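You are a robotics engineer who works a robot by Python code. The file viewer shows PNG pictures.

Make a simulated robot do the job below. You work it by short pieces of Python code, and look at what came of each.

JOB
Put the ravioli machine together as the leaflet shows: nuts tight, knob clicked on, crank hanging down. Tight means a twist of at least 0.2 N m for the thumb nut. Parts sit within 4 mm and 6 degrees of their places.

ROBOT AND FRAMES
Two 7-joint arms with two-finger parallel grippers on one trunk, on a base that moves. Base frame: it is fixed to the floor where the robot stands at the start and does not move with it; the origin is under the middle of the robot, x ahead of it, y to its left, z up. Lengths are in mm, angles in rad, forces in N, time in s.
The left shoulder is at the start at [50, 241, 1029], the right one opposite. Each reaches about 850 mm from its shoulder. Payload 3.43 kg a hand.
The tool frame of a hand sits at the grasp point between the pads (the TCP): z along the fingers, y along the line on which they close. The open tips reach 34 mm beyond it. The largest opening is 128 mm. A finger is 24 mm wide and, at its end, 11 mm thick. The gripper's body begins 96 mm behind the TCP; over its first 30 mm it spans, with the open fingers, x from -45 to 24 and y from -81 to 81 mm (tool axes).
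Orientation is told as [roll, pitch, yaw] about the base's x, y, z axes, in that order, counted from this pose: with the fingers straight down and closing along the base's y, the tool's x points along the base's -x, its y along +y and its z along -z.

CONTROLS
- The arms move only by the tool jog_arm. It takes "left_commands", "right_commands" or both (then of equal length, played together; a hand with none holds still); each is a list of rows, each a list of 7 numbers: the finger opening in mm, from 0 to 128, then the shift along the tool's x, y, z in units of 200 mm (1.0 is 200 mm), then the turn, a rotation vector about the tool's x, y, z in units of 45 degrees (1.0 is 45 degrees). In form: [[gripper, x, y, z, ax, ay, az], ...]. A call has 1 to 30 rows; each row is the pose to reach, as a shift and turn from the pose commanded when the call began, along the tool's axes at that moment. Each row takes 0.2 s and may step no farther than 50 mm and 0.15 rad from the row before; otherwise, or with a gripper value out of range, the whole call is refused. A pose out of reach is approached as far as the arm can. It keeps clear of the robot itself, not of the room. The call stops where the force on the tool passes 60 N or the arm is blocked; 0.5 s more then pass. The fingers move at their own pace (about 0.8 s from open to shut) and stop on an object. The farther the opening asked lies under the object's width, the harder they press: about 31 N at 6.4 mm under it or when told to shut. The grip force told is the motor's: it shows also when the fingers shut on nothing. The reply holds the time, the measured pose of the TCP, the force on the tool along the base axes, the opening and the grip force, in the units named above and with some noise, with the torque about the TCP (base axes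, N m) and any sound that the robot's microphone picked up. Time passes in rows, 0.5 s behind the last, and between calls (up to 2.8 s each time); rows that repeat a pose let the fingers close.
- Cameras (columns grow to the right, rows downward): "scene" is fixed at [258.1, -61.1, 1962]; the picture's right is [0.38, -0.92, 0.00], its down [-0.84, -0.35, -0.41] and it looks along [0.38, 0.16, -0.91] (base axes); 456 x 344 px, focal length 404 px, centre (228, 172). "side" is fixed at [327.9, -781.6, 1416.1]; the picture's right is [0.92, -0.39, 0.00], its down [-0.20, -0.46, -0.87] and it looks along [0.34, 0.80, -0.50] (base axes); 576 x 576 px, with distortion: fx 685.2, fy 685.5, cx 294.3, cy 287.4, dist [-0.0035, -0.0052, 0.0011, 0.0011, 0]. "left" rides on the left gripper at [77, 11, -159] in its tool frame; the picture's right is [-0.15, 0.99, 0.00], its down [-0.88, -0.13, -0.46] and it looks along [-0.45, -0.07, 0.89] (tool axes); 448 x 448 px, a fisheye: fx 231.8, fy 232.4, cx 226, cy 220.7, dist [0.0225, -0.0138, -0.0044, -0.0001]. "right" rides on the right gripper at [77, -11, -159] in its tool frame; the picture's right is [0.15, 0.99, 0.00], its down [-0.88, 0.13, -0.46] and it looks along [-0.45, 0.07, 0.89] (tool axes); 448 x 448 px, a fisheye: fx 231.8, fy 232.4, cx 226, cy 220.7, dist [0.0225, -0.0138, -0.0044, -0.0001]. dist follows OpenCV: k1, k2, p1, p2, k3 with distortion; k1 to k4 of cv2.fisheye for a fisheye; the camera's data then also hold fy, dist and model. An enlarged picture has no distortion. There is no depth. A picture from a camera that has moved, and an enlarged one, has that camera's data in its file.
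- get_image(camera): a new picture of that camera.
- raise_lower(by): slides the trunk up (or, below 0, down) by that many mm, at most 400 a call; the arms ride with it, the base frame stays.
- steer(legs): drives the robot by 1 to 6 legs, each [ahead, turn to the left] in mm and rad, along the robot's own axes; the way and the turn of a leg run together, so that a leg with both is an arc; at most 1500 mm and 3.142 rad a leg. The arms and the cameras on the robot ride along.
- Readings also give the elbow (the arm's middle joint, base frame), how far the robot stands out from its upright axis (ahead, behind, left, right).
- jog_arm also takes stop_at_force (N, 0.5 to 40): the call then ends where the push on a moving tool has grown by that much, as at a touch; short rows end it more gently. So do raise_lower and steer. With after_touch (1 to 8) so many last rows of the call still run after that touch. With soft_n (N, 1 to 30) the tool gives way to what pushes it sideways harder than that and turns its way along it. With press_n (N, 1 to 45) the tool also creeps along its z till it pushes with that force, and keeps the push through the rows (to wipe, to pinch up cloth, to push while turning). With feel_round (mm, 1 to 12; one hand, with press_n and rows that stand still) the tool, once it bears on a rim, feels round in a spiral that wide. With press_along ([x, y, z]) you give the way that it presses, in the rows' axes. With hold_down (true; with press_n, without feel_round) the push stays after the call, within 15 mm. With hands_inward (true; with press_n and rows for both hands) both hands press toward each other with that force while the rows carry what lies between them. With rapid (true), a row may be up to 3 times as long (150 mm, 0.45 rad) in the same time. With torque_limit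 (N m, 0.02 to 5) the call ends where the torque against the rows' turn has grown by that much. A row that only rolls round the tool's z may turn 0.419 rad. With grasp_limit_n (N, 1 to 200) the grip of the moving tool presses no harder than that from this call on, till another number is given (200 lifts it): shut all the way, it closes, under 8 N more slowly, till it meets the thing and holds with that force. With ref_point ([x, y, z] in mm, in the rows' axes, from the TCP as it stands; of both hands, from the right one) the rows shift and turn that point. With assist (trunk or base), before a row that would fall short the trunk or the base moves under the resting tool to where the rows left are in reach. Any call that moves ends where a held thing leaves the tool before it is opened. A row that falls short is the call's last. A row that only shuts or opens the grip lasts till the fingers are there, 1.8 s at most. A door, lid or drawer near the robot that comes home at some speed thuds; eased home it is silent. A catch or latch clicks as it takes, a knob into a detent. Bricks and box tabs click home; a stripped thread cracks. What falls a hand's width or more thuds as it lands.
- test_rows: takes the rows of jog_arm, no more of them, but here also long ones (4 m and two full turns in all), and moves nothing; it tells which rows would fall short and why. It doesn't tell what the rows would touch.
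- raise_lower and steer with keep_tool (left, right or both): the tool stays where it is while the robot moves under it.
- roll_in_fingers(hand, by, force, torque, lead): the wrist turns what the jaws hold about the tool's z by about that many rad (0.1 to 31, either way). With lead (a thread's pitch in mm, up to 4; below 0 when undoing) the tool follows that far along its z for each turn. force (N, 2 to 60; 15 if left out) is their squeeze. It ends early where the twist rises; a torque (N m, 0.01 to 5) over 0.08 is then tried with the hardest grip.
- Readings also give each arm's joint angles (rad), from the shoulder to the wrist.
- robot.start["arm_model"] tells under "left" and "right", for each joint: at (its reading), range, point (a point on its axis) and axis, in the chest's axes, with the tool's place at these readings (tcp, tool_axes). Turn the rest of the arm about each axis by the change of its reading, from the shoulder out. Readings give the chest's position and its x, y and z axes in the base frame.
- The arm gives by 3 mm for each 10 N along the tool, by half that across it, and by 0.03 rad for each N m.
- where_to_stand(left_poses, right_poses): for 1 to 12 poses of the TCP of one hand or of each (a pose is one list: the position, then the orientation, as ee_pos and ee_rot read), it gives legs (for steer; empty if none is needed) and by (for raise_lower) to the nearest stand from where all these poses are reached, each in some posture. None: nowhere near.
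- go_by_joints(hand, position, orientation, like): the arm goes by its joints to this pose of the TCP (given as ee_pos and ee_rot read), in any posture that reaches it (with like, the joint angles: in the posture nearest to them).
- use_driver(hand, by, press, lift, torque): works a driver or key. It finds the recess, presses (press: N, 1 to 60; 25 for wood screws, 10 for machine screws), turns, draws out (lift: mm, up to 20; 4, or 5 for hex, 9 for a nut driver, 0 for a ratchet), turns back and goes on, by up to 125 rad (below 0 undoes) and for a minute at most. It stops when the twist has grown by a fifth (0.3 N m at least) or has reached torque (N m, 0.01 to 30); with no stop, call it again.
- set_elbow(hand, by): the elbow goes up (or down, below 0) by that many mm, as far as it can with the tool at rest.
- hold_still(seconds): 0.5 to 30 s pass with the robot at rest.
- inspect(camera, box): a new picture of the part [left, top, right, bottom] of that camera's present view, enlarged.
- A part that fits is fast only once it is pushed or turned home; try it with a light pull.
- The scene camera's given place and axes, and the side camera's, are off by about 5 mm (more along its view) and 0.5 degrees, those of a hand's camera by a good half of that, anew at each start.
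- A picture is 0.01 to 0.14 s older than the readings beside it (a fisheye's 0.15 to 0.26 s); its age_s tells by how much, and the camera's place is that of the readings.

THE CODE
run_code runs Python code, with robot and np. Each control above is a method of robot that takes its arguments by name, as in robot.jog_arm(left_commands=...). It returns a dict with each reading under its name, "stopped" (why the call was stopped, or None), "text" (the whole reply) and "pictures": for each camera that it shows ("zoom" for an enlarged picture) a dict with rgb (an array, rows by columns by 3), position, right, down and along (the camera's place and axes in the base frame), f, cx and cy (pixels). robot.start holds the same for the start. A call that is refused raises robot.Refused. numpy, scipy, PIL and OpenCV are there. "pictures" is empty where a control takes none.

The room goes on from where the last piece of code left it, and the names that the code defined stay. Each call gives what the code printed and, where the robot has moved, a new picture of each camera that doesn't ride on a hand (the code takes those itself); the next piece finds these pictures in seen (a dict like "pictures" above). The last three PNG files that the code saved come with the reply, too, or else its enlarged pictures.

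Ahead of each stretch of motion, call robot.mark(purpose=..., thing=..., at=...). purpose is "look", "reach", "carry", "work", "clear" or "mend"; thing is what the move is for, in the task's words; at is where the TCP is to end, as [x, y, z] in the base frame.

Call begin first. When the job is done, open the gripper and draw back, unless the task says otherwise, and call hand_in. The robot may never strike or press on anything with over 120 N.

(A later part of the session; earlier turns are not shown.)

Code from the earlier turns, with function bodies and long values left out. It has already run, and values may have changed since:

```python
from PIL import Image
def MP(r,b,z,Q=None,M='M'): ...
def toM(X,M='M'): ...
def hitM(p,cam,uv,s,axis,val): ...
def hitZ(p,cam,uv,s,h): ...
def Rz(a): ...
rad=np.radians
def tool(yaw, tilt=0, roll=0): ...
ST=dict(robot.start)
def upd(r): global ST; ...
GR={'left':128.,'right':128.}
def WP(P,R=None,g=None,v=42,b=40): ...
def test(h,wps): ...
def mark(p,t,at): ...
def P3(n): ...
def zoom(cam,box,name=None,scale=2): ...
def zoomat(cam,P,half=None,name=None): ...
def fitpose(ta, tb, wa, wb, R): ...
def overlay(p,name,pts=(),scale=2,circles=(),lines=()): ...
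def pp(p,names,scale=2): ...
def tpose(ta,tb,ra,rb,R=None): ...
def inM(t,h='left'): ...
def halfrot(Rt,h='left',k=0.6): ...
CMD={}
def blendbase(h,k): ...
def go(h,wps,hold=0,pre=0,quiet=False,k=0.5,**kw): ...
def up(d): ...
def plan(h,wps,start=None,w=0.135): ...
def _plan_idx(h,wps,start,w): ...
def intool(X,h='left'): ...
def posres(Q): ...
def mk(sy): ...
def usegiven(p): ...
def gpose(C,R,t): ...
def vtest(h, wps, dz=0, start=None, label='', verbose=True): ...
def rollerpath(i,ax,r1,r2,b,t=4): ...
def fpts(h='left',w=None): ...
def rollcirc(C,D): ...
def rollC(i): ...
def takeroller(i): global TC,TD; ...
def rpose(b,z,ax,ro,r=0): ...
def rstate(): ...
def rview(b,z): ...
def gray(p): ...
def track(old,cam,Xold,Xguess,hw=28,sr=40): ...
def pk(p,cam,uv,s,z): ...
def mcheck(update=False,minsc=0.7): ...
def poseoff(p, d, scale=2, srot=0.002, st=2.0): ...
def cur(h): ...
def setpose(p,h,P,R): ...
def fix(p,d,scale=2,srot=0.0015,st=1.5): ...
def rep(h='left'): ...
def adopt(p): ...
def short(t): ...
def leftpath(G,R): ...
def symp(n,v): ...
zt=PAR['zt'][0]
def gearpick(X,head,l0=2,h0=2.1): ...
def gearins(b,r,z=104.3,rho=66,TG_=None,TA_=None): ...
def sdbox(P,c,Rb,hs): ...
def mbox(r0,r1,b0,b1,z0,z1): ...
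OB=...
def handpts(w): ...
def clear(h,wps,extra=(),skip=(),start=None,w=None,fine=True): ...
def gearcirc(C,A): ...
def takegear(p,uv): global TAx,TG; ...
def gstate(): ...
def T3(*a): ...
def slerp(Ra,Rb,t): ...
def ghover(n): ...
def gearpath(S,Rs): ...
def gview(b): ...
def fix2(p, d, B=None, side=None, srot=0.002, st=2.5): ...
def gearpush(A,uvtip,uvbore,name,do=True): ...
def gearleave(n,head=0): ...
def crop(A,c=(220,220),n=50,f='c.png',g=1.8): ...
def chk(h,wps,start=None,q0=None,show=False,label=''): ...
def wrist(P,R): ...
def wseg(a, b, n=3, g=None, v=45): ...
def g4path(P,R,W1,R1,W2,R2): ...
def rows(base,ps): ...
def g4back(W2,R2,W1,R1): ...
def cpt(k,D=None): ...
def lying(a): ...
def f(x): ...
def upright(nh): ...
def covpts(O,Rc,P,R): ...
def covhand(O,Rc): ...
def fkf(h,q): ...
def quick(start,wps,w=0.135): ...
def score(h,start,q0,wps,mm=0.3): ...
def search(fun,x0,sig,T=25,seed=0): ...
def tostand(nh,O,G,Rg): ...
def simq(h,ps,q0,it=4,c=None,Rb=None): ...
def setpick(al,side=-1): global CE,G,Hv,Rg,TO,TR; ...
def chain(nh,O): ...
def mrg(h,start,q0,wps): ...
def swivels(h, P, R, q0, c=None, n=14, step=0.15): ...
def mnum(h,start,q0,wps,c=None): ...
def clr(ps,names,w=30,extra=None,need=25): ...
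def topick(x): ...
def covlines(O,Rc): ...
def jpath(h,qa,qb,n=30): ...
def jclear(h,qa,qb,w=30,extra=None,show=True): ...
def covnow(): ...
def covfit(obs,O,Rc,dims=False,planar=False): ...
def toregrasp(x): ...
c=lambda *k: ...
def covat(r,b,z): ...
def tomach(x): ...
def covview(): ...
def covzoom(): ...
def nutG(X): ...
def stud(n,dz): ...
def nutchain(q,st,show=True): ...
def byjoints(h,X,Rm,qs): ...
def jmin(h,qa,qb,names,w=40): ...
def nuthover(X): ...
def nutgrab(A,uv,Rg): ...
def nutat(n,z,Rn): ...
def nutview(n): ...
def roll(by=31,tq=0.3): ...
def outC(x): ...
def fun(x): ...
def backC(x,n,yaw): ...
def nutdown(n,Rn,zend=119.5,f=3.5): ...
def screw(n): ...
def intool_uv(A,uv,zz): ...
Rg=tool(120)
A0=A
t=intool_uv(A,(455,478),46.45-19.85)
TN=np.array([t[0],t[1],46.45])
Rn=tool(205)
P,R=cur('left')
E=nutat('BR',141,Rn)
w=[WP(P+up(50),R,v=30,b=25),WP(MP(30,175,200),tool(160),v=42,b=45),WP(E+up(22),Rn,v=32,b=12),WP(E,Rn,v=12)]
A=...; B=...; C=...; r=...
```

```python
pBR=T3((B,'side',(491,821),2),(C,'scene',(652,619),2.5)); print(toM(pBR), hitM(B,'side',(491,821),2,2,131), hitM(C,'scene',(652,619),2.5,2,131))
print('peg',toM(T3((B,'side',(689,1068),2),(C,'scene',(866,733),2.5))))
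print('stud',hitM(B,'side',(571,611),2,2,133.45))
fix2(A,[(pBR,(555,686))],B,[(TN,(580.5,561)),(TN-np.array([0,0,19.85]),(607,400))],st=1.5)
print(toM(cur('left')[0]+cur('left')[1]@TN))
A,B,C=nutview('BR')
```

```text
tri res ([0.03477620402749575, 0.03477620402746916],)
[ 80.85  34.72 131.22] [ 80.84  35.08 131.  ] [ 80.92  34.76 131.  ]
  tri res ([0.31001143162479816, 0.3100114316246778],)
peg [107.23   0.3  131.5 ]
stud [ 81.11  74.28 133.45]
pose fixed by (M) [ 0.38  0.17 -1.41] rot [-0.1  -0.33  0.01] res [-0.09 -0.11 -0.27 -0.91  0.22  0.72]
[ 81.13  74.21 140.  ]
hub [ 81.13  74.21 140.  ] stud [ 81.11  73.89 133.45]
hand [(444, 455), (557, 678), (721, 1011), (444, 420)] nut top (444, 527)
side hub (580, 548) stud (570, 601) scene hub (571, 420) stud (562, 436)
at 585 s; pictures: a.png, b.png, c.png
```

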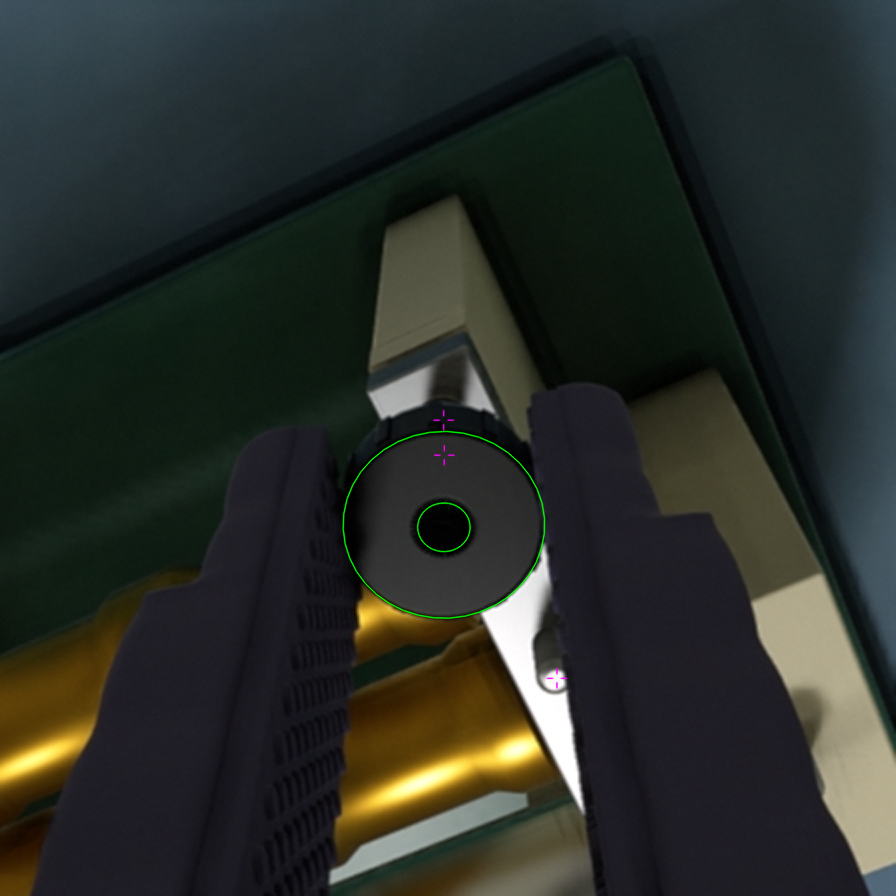

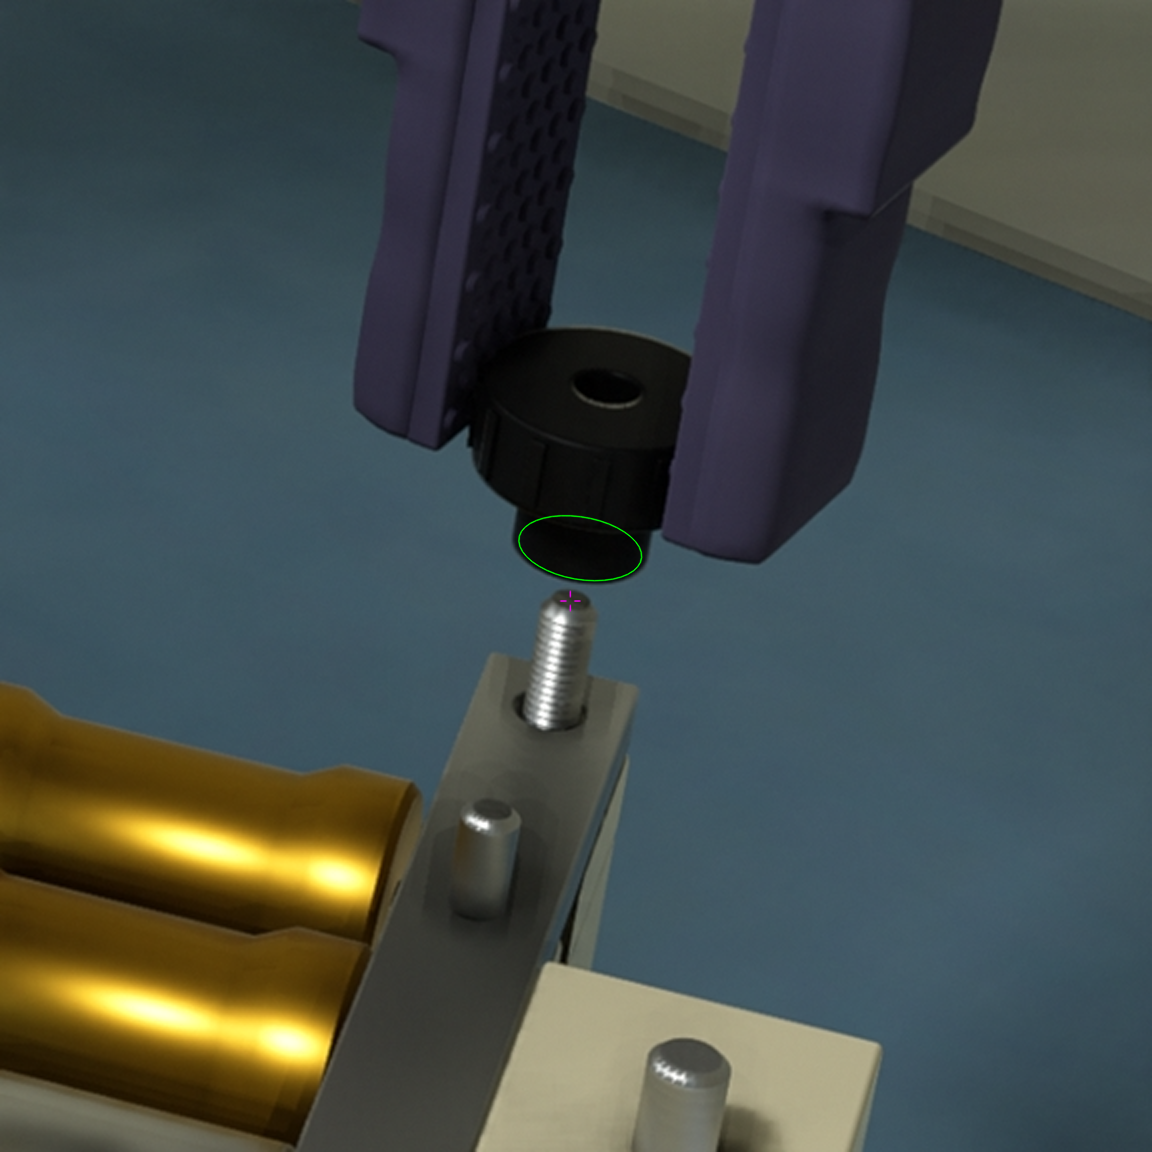

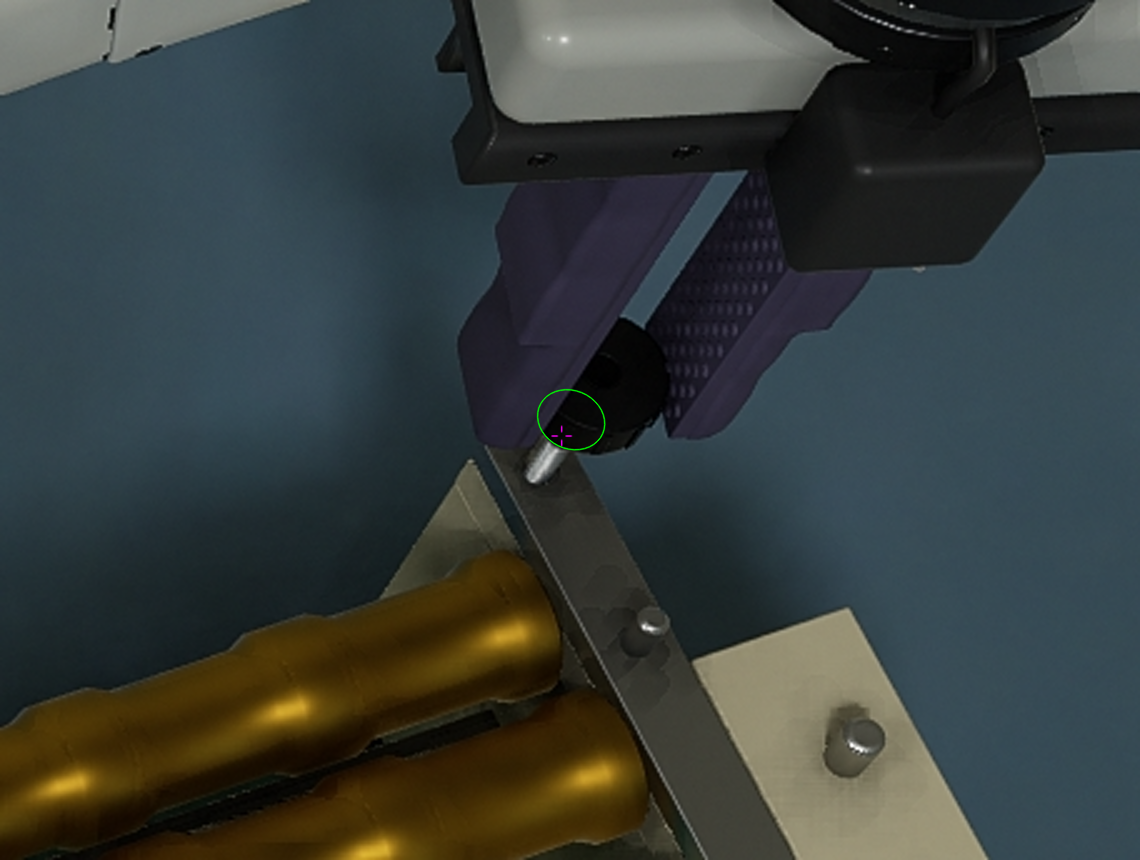

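```python
r,z=nutdown('BR',Rn)
if 121.5<z[2]<126.5:
    mark('work','thumb nut (screw it tight)',nutat('BR',118.7,Rn))
    r=upd(robot.jog_arm(left_commands=[[32,0,0,0,0,0,0],[32,0,0,0,0,0,0],[32,-1.2/200,0,0,0,0,0]])); GR['left']=32; CMD.clear(); rep('left')
    TN=np.array([0,0,46.45])
    print(toM(cur('left')[0]+cur('left')[1]@TN))
    r=screw('BR')
P,R=cur('left'); H=P+R@TN
B=zoomat('side',H,half=48); overlay(B,'b.png',pts=[P3('studBR')],circles=[(H,R[:,2],6.3)])
```

```text
t=587.3 | pos [ 852.45 -219.13  969.39] rpy [   0.2     0.08 -154.88] F [-0.4 -0.9  0.6] T [0.03 0.   0.  ] w 23.9 gf 26.4 
   q [ 1.63  0.32 -1.45  0.98 -1.6   1.71  1.41] elb [ 667.4   13.6 1164.4] chest z 1144.8
   > stopped in row 7 (left hand): the force on the tool changed by as much as was asked; the commanded pose now lies on the row's line, as far along as the tool got
   read-given [ 0.5  -1.55 -0.58] [2.42 0.03 1.71]
   err [0.59 0.25 4.98] [-0.15 -0.15  0.12]
hub [ 81.48  74.51 124.48]
t=588.5 | pos [ 851.44 -220.95  969.82] rpy [   0.11    0.11 -154.86] F [-0.5  0.3  0.3] T [ 0.04 -0.02  0.04] w 31.8 gf 0.0 
   q [ 1.63  0.32 -1.45  0.98 -1.6   1.71  1.41] elb [ 669.3   14.5 1162.5] chest z 1144.9
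   read-given [-0.08 -2.3  -1.04] [-0.05 -0.2   1.16]
[ 82.44  73.88 124.91]
t=648.1 | pos [ 850.65 -219.72  965.74] rpy [  0.29  -0.42 -25.2 ] F [ 0.3 -0.9 -0.3] T [ 0.02 -0.01 -0.01] w 38.3 gf 0.0 
   q [ 1.63  0.33 -1.47  1.   -1.6   1.7  -2.6 ] elb [ 665.6   13.  1165.3] chest z 1144.9
   > fingers rolled: 19.722
   > strokes: 7
   read-given [ 0.3  -0.56  0.72] [-0.61 -0.9  -0.15]
  took 60 s | fingers rolled: 19.722
strokes: 7 | stopped: None
  extra: ['fingers rolled: 19.722', 'strokes: 7']
  hub [ 81.1   74.39 120.84]
t=691.2 | pos [ 851.35 -220.17  965.72] rpy [ -0.33   0.03 103.35] F [0.1 0.6 1.2] T [ 0.02 -0.01 -0.02] w 38.2 gf 0.0 
   q [ 1.62  0.32 -1.45  0.99 -1.61  1.71 -0.36] elb [ 671.    15.4 1160.5] chest z 1144.9
   > fingers rolled: 6.999
   > strokes: 5
   > stopped: it turns too hard, or the strokes slip, at about 0.28 N m
   read-given [-0.9   0.73  0.77] [-3.68 -1.38 -1.29]
  took 43 s | fingers rolled: 6.999
strokes: 5
stopped: it turns too hard, or the strokes slip, at about 0.28 N m | stopped: it turns too hard, or the strokes slip, at about 0.28 N m
  extra: ['fingers rolled: 6.999', 'strokes: 5', 'stopped: it turns too hard, or the strokes slip, at about 0.28 N m']
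  hub [ 81.82  74.49 120.81]
at 691 s; pictures: scene, side, b.png
```

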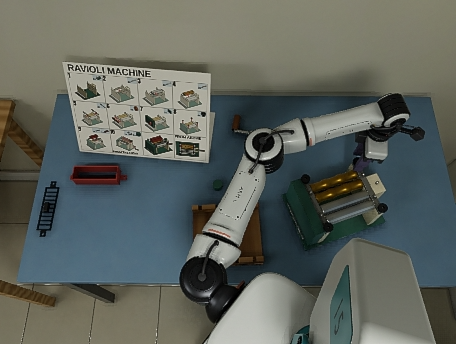

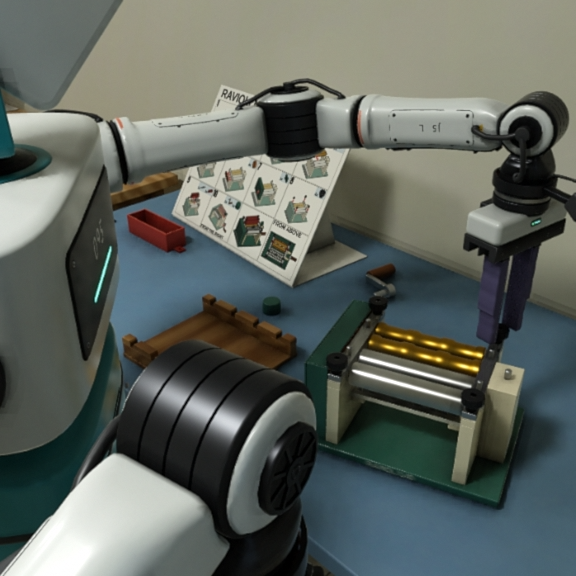

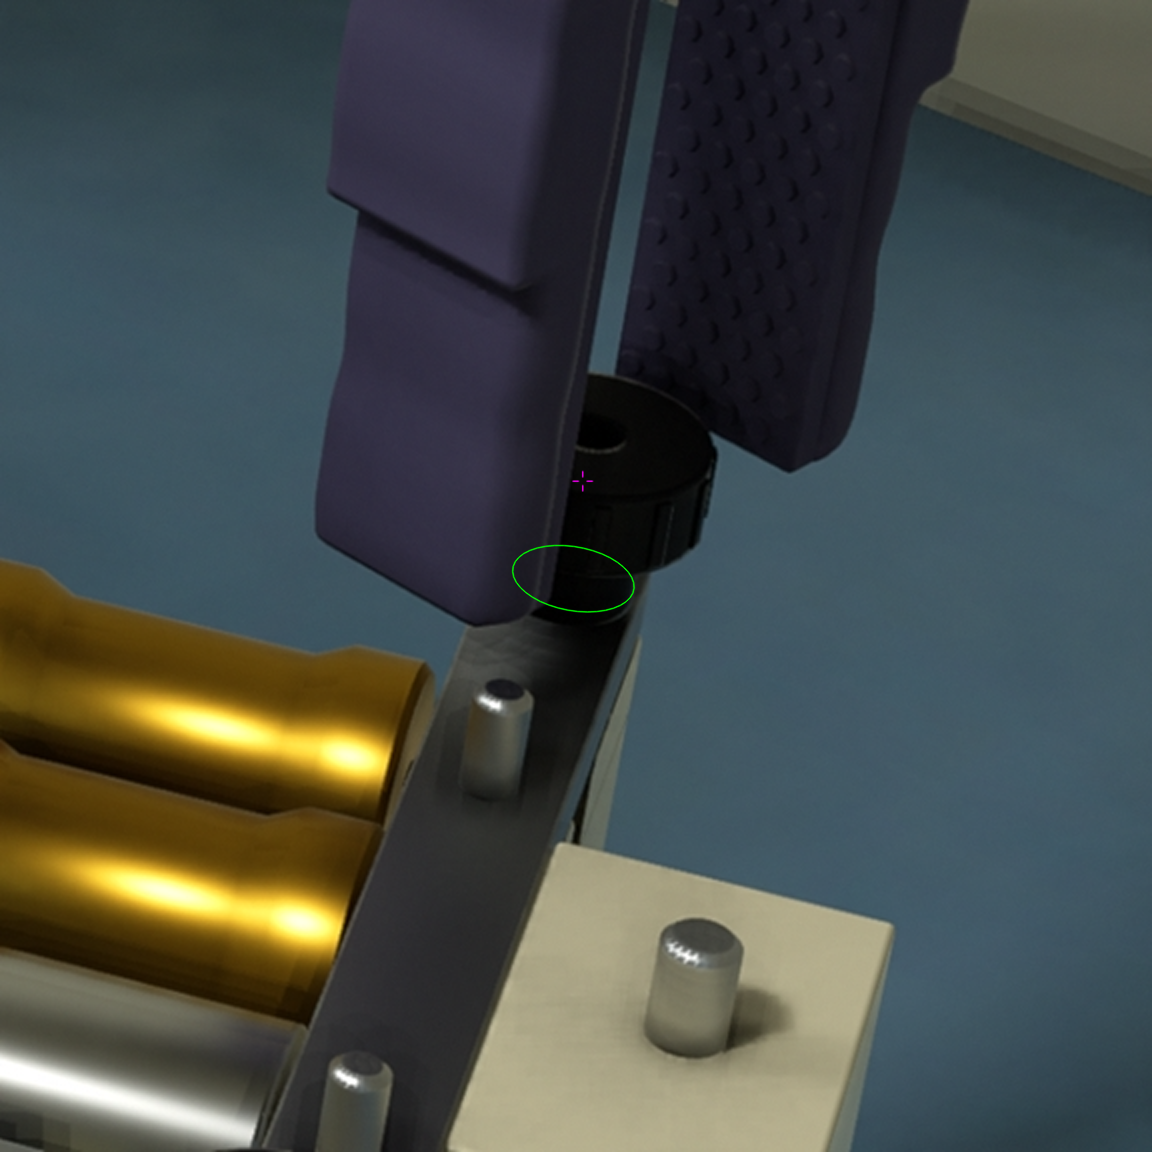

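```python
T=MP(81.1,73.9,138.6)
overlay(B,'b.png',pts=[T],circles=[(T,[0,0,1],12.3),(T,[0,0,1],3.4),(MP(81.1,73.9,118.75),[0,0,1],6.8)])
OB['nutBR']=mbox(81.1-13,81.1+13,73.9-13,73.9+13,119,139)
L1=zoom('scene',[72,122,142,160],'l1.png',2.5)
L2=zoom('scene',[138,126,208,164],'l2.png',2.5)
```

```text
at 691 s; pictures: b.png, l1.png, l2.png
```

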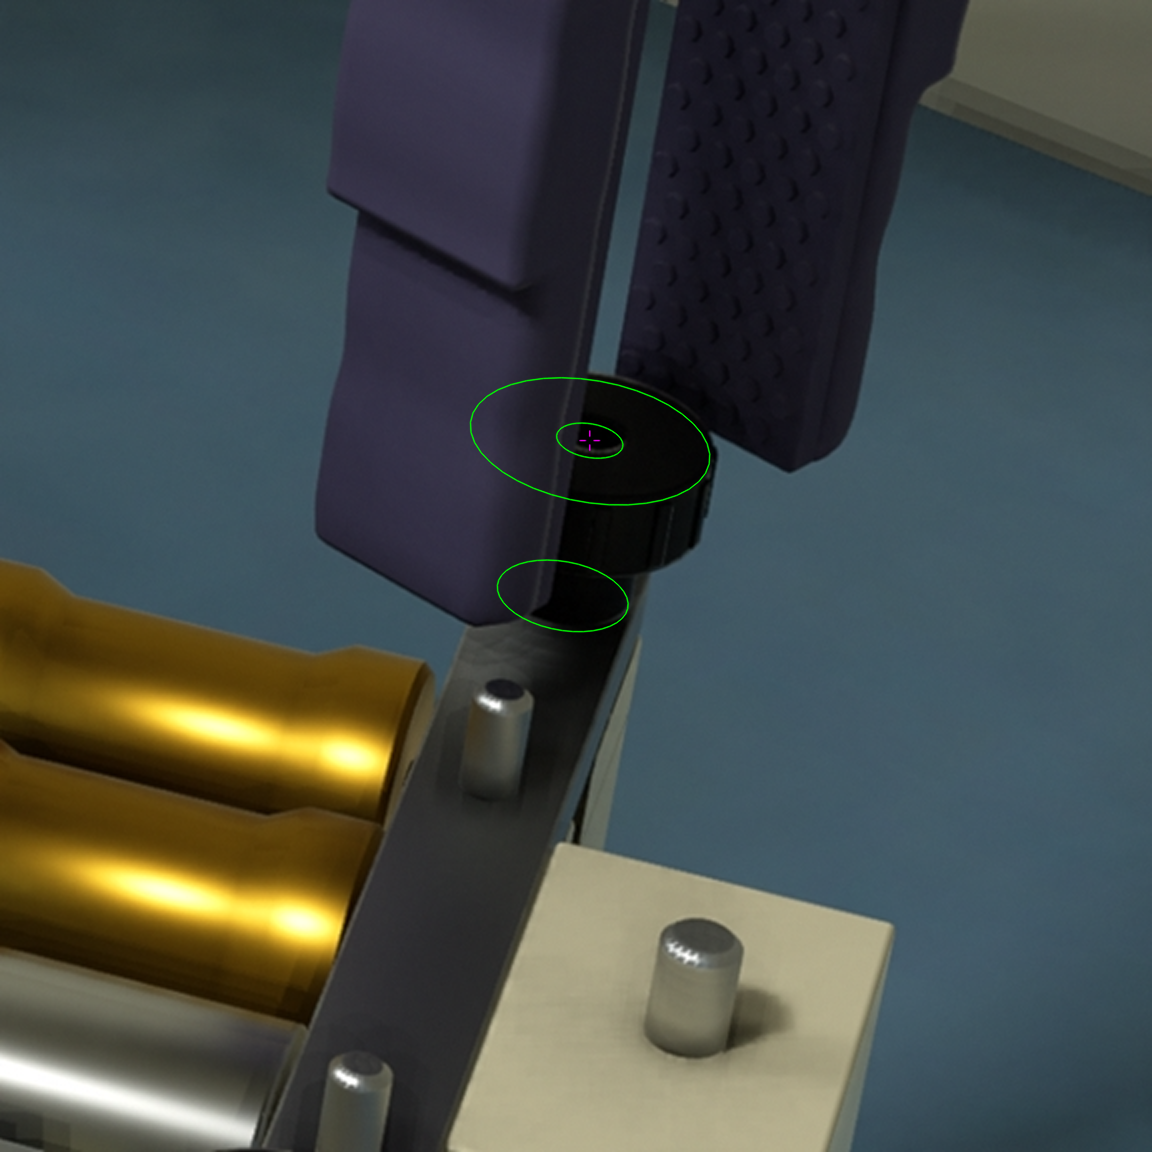

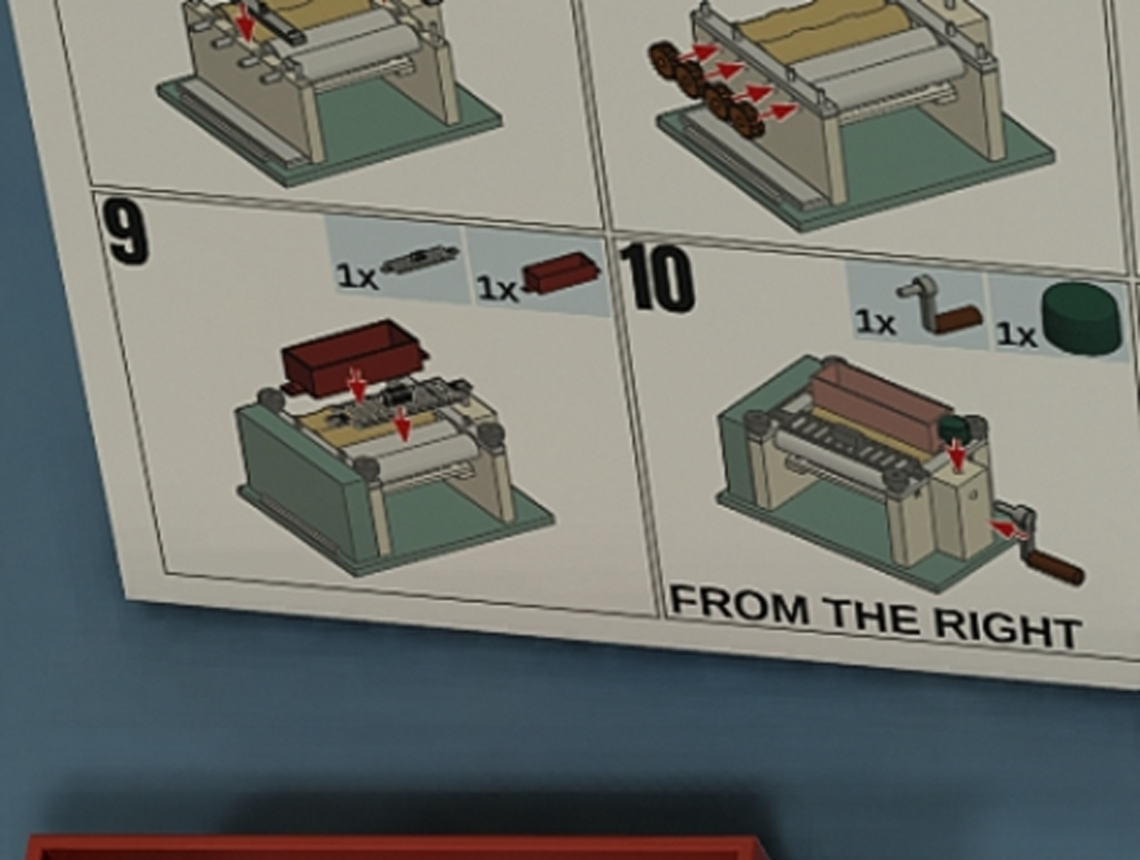

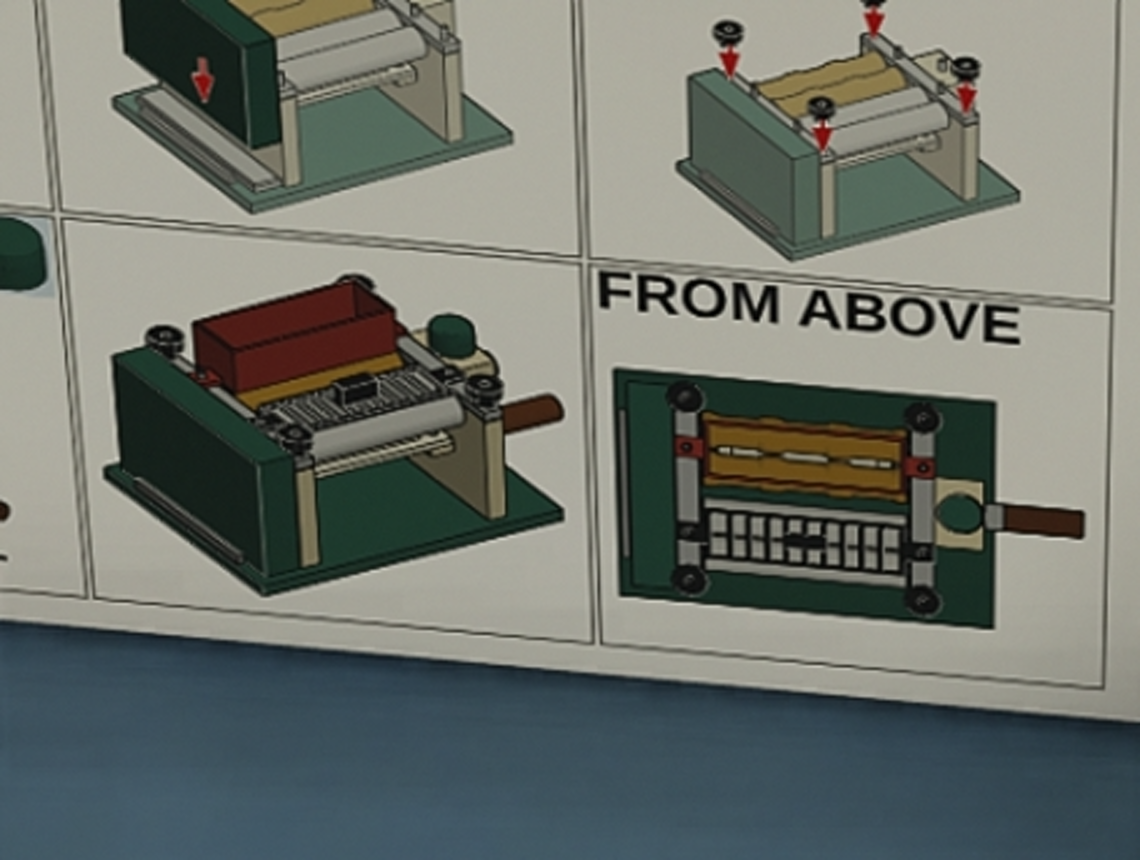

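```python
print('BR top',hitM(B,'side',(592,433),2,1,74.2),'pin',hitM(B,'side',(503,689),2,1,34.75),'pinF',hitM(B,'side',(361,1062),2,1,-34.0))
ims=[]
for n,(rr,bb) in dict(FR=(81.1,-73.9),FL=(-81.1,-73.9),BL=(-81.1,73.9),BR=(81.1,73.9)).items():
    T=MP(rr,bb,138.6); Z=zoomat('side',MP(rr,bb,128),half=48); overlay(Z,'t.png',pts=[T],circles=[(T,[0,0,1],3.4),(MP(rr,bb,118.75),[0,0,1],6.8)])
    ims.append(np.array(Image.open('t.png'))[288:864,288:864])
Image.fromarray(np.vstack([np.hstack(ims[:2]),np.hstack(ims[2:])])).save('a.png')
A=zoomat('left',MP(81.1,73.9,128),half=45); T=MP(81.1,73.9,138.6); overlay(A,'c.png',pts=[T],circles=[(T,[0,0,1],3.4)])
```

```text
BR top [ 81.16  74.2  139.4 ] pin [ 80.83  34.75 131.26] pinF [ 81.02 -34.   131.17]
at 691 s; pictures: t.png, a.png, c.png
```

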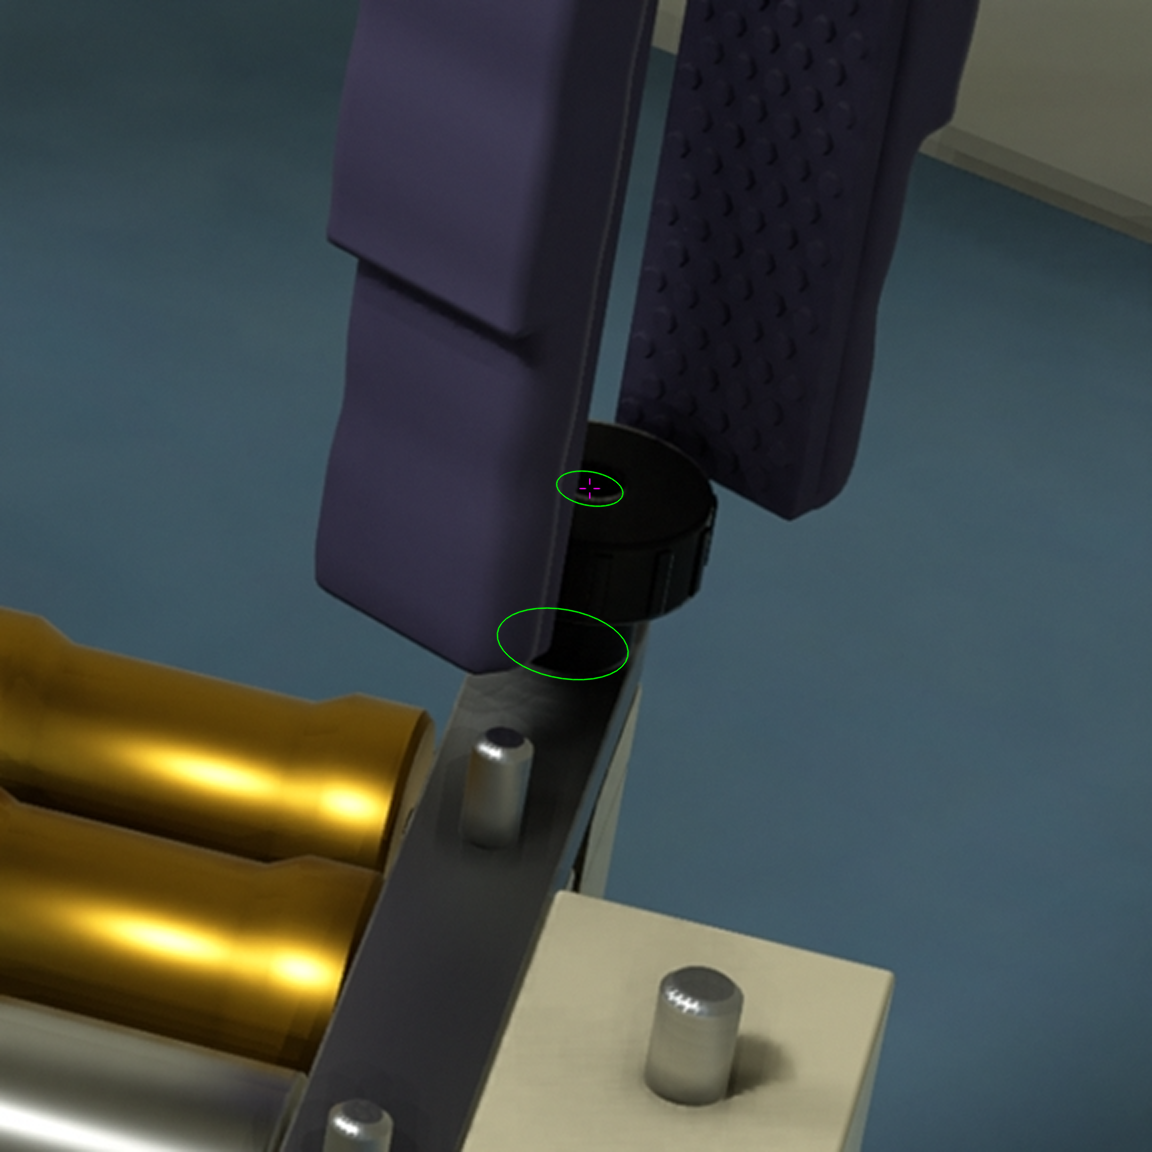

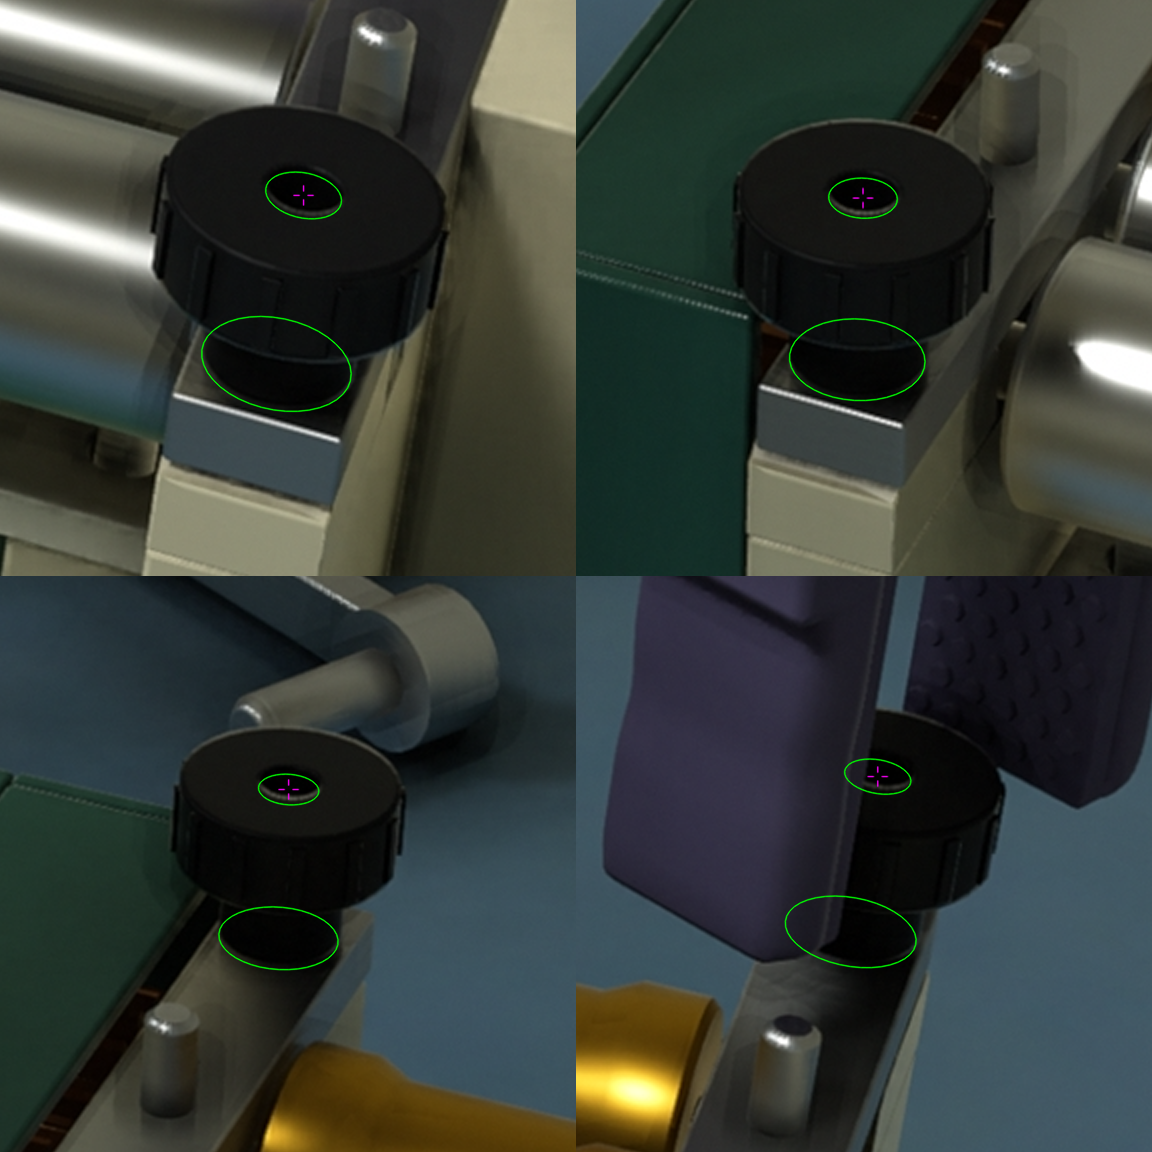

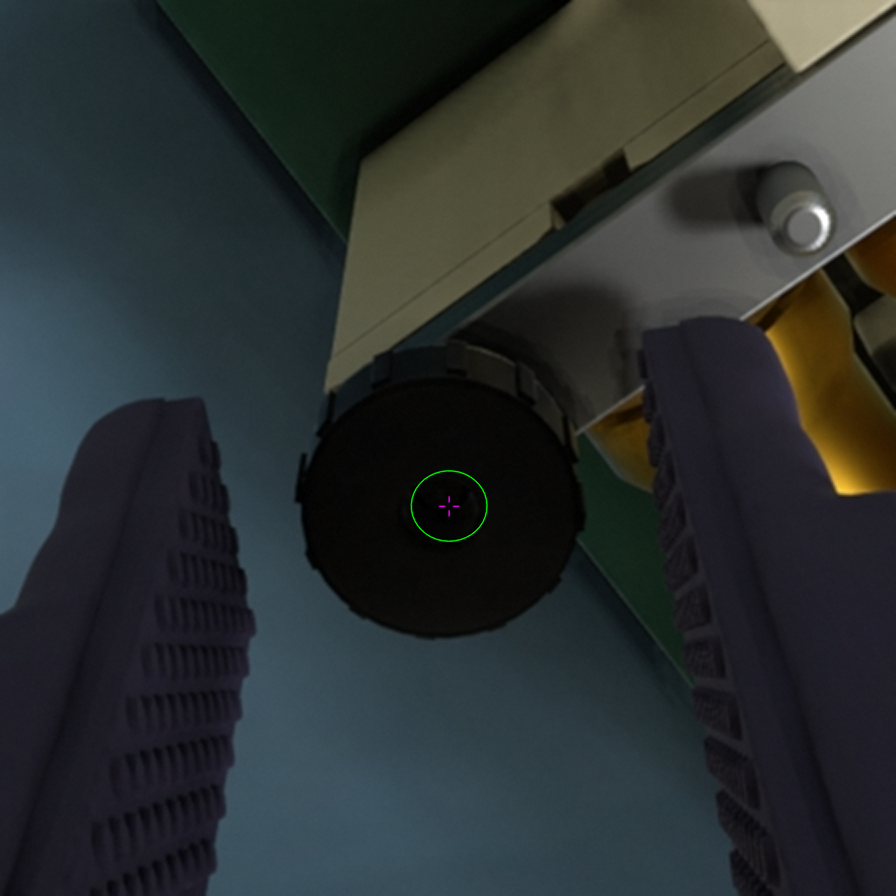

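```python
gc=(P3('gn')+P3('gf'))/2; print(P3('gn'),P3('gf'),gc,np.linalg.norm(P3('gn')-P3('gf')),np.degrees(np.arctan2(*(P3('gf')-P3('gn'))[[1,0]])))
C=zoomat('scene',gc,half=40); overlay(C,'a.png',pts=['gn','gf',gc],scale=2.5)
hc=sum(P3(n) for n in ('hopNL','hopFL','hopNR','hopFR'))/4; print(hc)
C2=zoomat('scene',hc,half=38); overlay(C2,'b.png',pts=['hopNL','hopFL','hopNR','hopFR','hopr'],scale=2.5)
B2=zoomat('side',hc-up(20),half=48); overlay(B2,'c.png',pts=['hopNL','hopFL','hopNR','hopFR','hopr'],scale=2)
```

```text
[345.61 567.49 803.34] [496.81 625.65 803.34] [421.21 596.57 803.34] 161.99719002335985 21.03780314464806
[568.11 504.06 838.21]
at 691 s; pictures: a.png, b.png, c.png
```

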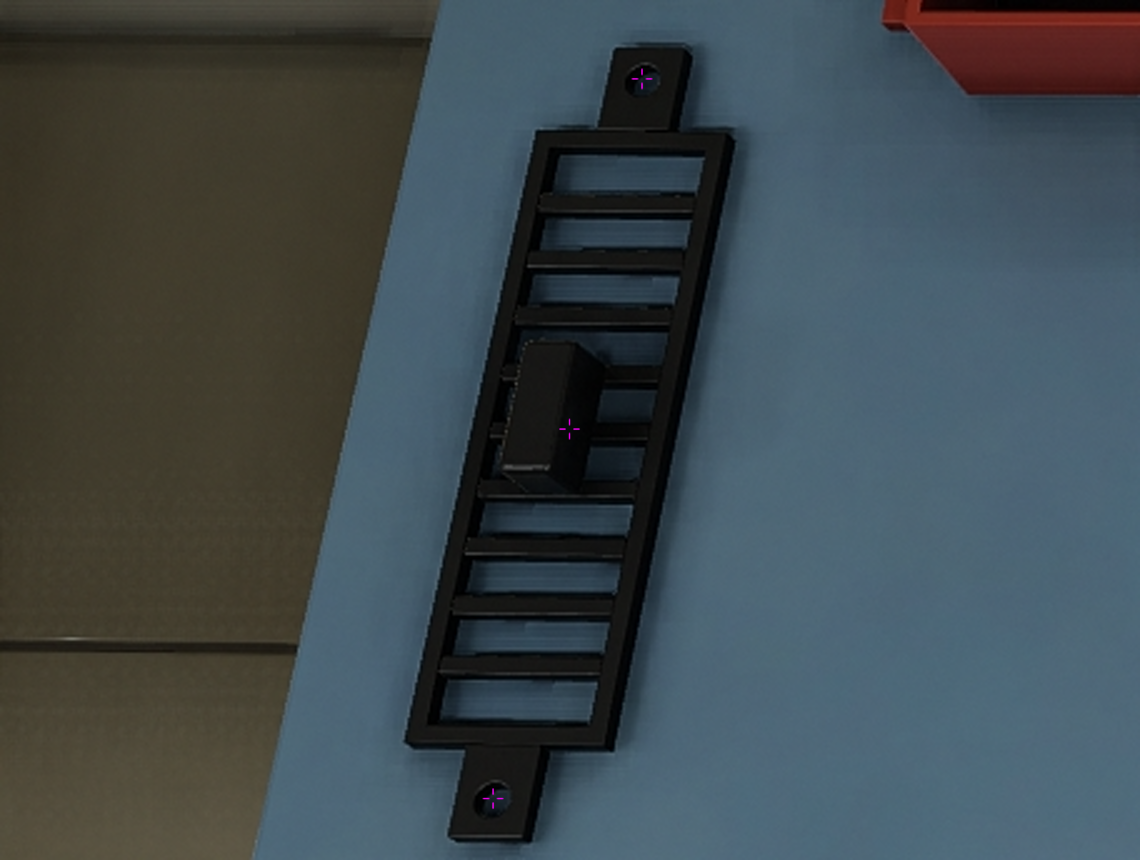

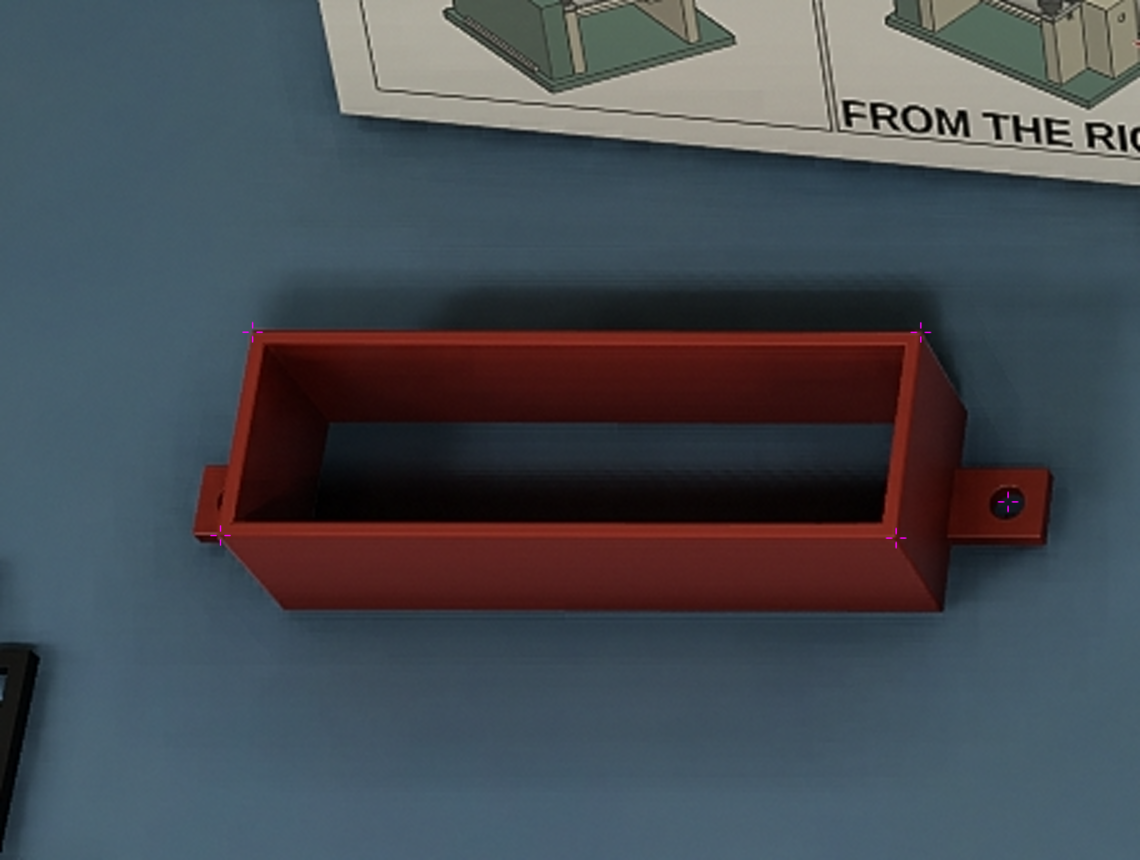

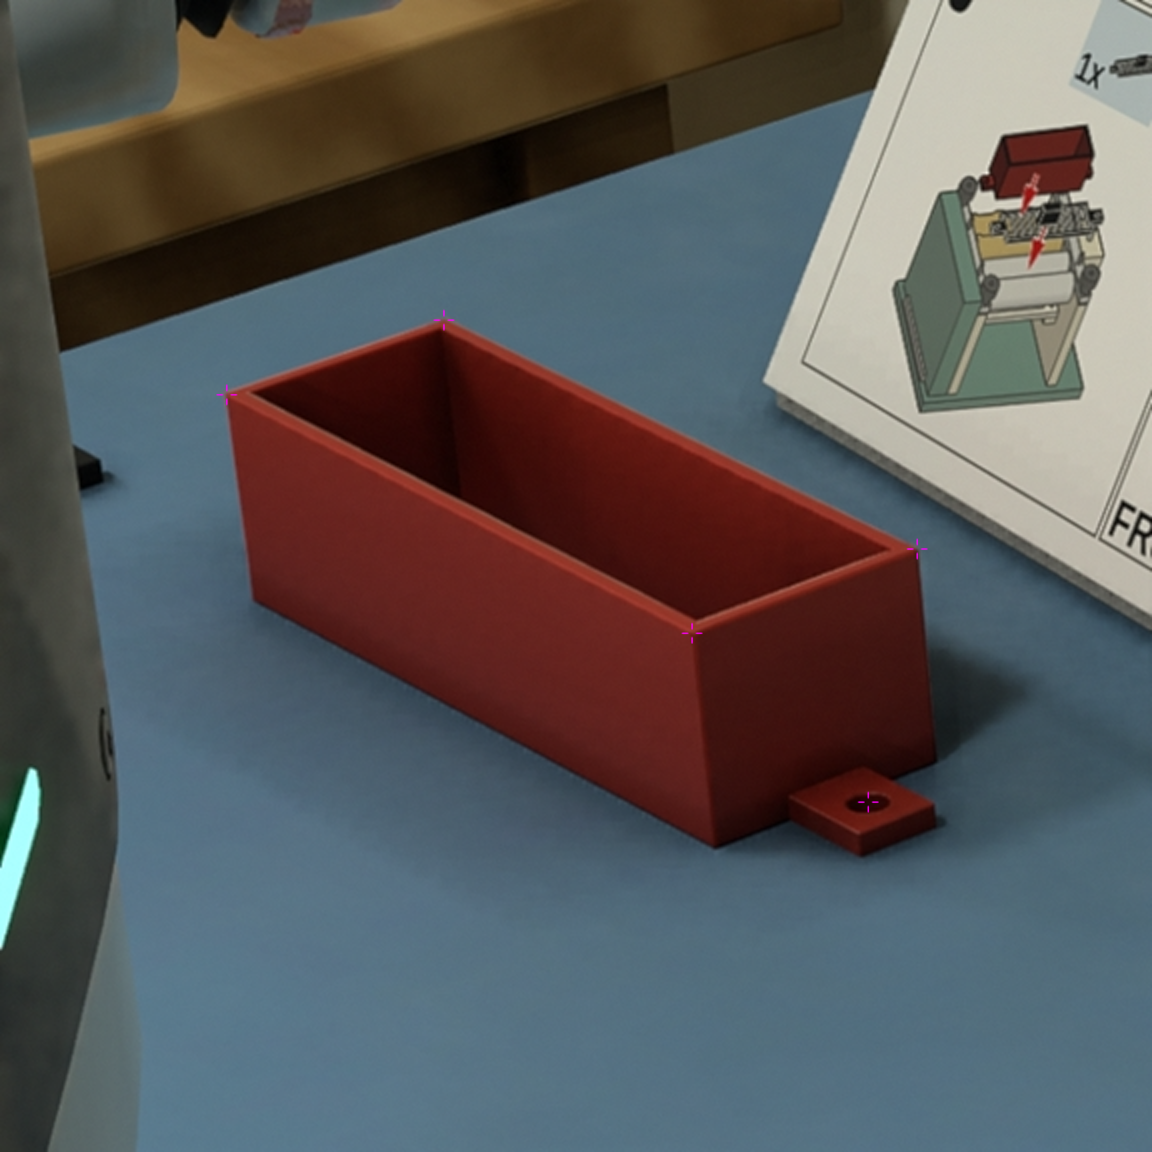

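```python
eg=(P3('gf')-P3('gn'))/162; ng=np.cross([0,0,1],eg)
def gl(X): d=X-gc; return np.array([d@eg,d@ng,X[2]-zt])
for h in (18,20,22,24):
    print(h,[gl(hitZ(C,'scene',uv,2.5,h)).round(1) for uv in ((525,341),(576,341),(550,466),(503,466))])
for h in (4,5,6,7):
    print(h,[gl(hitZ(C,'scene',uv,2.5,h)).round(1) for uv in ((536,130),(733,133),(612,742),(405,738))])
print('block foot',[gl(hitZ(C,'scene',uv,2.5,5)).round(1) for uv in ((606,366),(581,491))])
print(OB['guard'],OB['hopper'],OB['leaflet'],OB['rack'],OB['knob'],OB['small'])
```

```text
18 [array([15.1,  7.1, 18. ]), array([15.3, -3.7, 18. ]), array([-12.7,  -3.7,  18. ]), array([-12.8,   6.2,  18. ])]
20 [array([14.4,  6.2, 20. ]), array([14.6, -4.7, 20. ]), array([-13.3,  -4.7,  20. ]), array([-13.5,   5.2,  20. ])]
22 [array([13.7,  5.2, 22. ]), array([13.9, -5.6, 22. ]), array([-14. ,  -5.6,  22. ]), array([-14.1,   4.3,  22. ])]
24 [array([13. ,  4.2, 24. ]), array([13.2, -6.6, 24. ]), array([-14.6,  -6.6,  24. ]), array([-14.8,   3.3,  24. ])]
4 [array([68.9, 21.3,  4. ]), array([ 68.9, -21.9,   4. ]), array([-68.3, -22. ,   4. ]), array([-68.1,  21.4,   4. ])]
5 [array([68.5, 20.8,  5. ]), array([ 68.5, -22.4,   5. ]), array([-68.6, -22.4,   5. ]), array([-68.4,  21. ,   5. ])]
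6 [array([68.1, 20.3,  6. ]), array([ 68.1, -22.8,   6. ]), array([-68.9, -22.9,   6. ]), array([-68.6,  20.5,   6. ])]
7 [array([67.8, 19.8,  7. ]), array([ 67.7, -23.3,   7. ]), array([-69.1, -23.4,   7. ]), array([-68.9,  20. ,   7. ])]
block foot [array([14.3, -5.1,  5. ]), array([-13.9,  -5.2,   5. ])]
(array([419.  , 598.  , 808.46]), array([[ 0.93, -0.36,  0.  ],
       [ 0.36,  0.93,  0.  ],
       [ 0.  ,  0.  ,  1.  ]]), array([90., 25., 10.])) (array([566.  , 505.  , 818.46]), array([[ 0.93, -0.37,  0.  ],
       [ 0.37,  0.93,  0.  ],
       [ 0.  ,  0.  ,  1.  ]]), array([23, 88, 20])) (array([757.32, 425.12, 933.18]), array([[ 0.28,  0.48, -0.83],
       [-0.96,  0.14, -0.24],
       [ 0.  ,  0.87,  0.5 ]]), array([210.79, 150.03,   3.  ])) (array([545.7 ,  58.07, 816.46]), array([[ 0.91, -0.42,  0.  ],
       [ 0.42,  0.91,  0.  ],
       [ 0.  ,  0.  ,  1.  ]]), array([90, 98, 19])) (array([680.  , 148.  , 808.46]), array([[1., 0., 0.],
       [0., 1., 0.],
       [0., 0., 1.]]), array([15., 15., 10.])) (array([885.  , 140.  , 809.46]), array([[1., 0., 0.],
       [0., 1., 0.],
       [0., 0., 1.]]), array([40., 45., 11.]))
at 691 s; pictures: none, as the robot has not moved
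```

```python
OB['guard']=(gc*[1,1,0]+[0,0,zt+10.5],Rz(rad(21.04)),np.array([90,22,10.5]))
OB['hopper']=(hc*[1,1,0]+[0,0,zt+20],Rz(rad(21.9)),np.array([23,89,20]))
P0,R0_=cur('left'); q0=np.array(ST['left joints']) if 'left joints' in ST else None
print([k for k in ST.keys()])
```

```text
['stopped', 'text', 'time', 'left_ee_pos', 'left_ee_rot', 'left_contact_force', 'left_wrist_torque', 'left_width', 'left_grasp_force', 'left_joint angles', 'left_elbow', 'right_ee_pos', 'right_ee_rot', 'right_contact_force', 'right_wrist_torque', 'right_width', 'right_grasp_force', 'right_joint angles', 'right_elbow', 'trunk travel left (down, up)', 'robot x, y, heading', 'stands out', 'chest position', 'chest axes', 'pictures', 'arm_model', "left joints allow a turn about the tool's z of", 'left_mean force', 'right_mean force', "right joints allow a turn about the tool's z of", 'stopped in row 6 (left hand)', 'stopped in row 7 (left hand)', 'stopped in row 8 (left hand)', 'stopped in row 10 (left hand)', 'stopped in row 9 (left hand)', 'left hand out of reach, approached as far as the arm can', 'stopped in row 3 (left hand)', 'fingers rolled', 'strokes', 'stopped in row 4 (left hand)']
at 691 s; pictures: none, as the robot has not moved
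```

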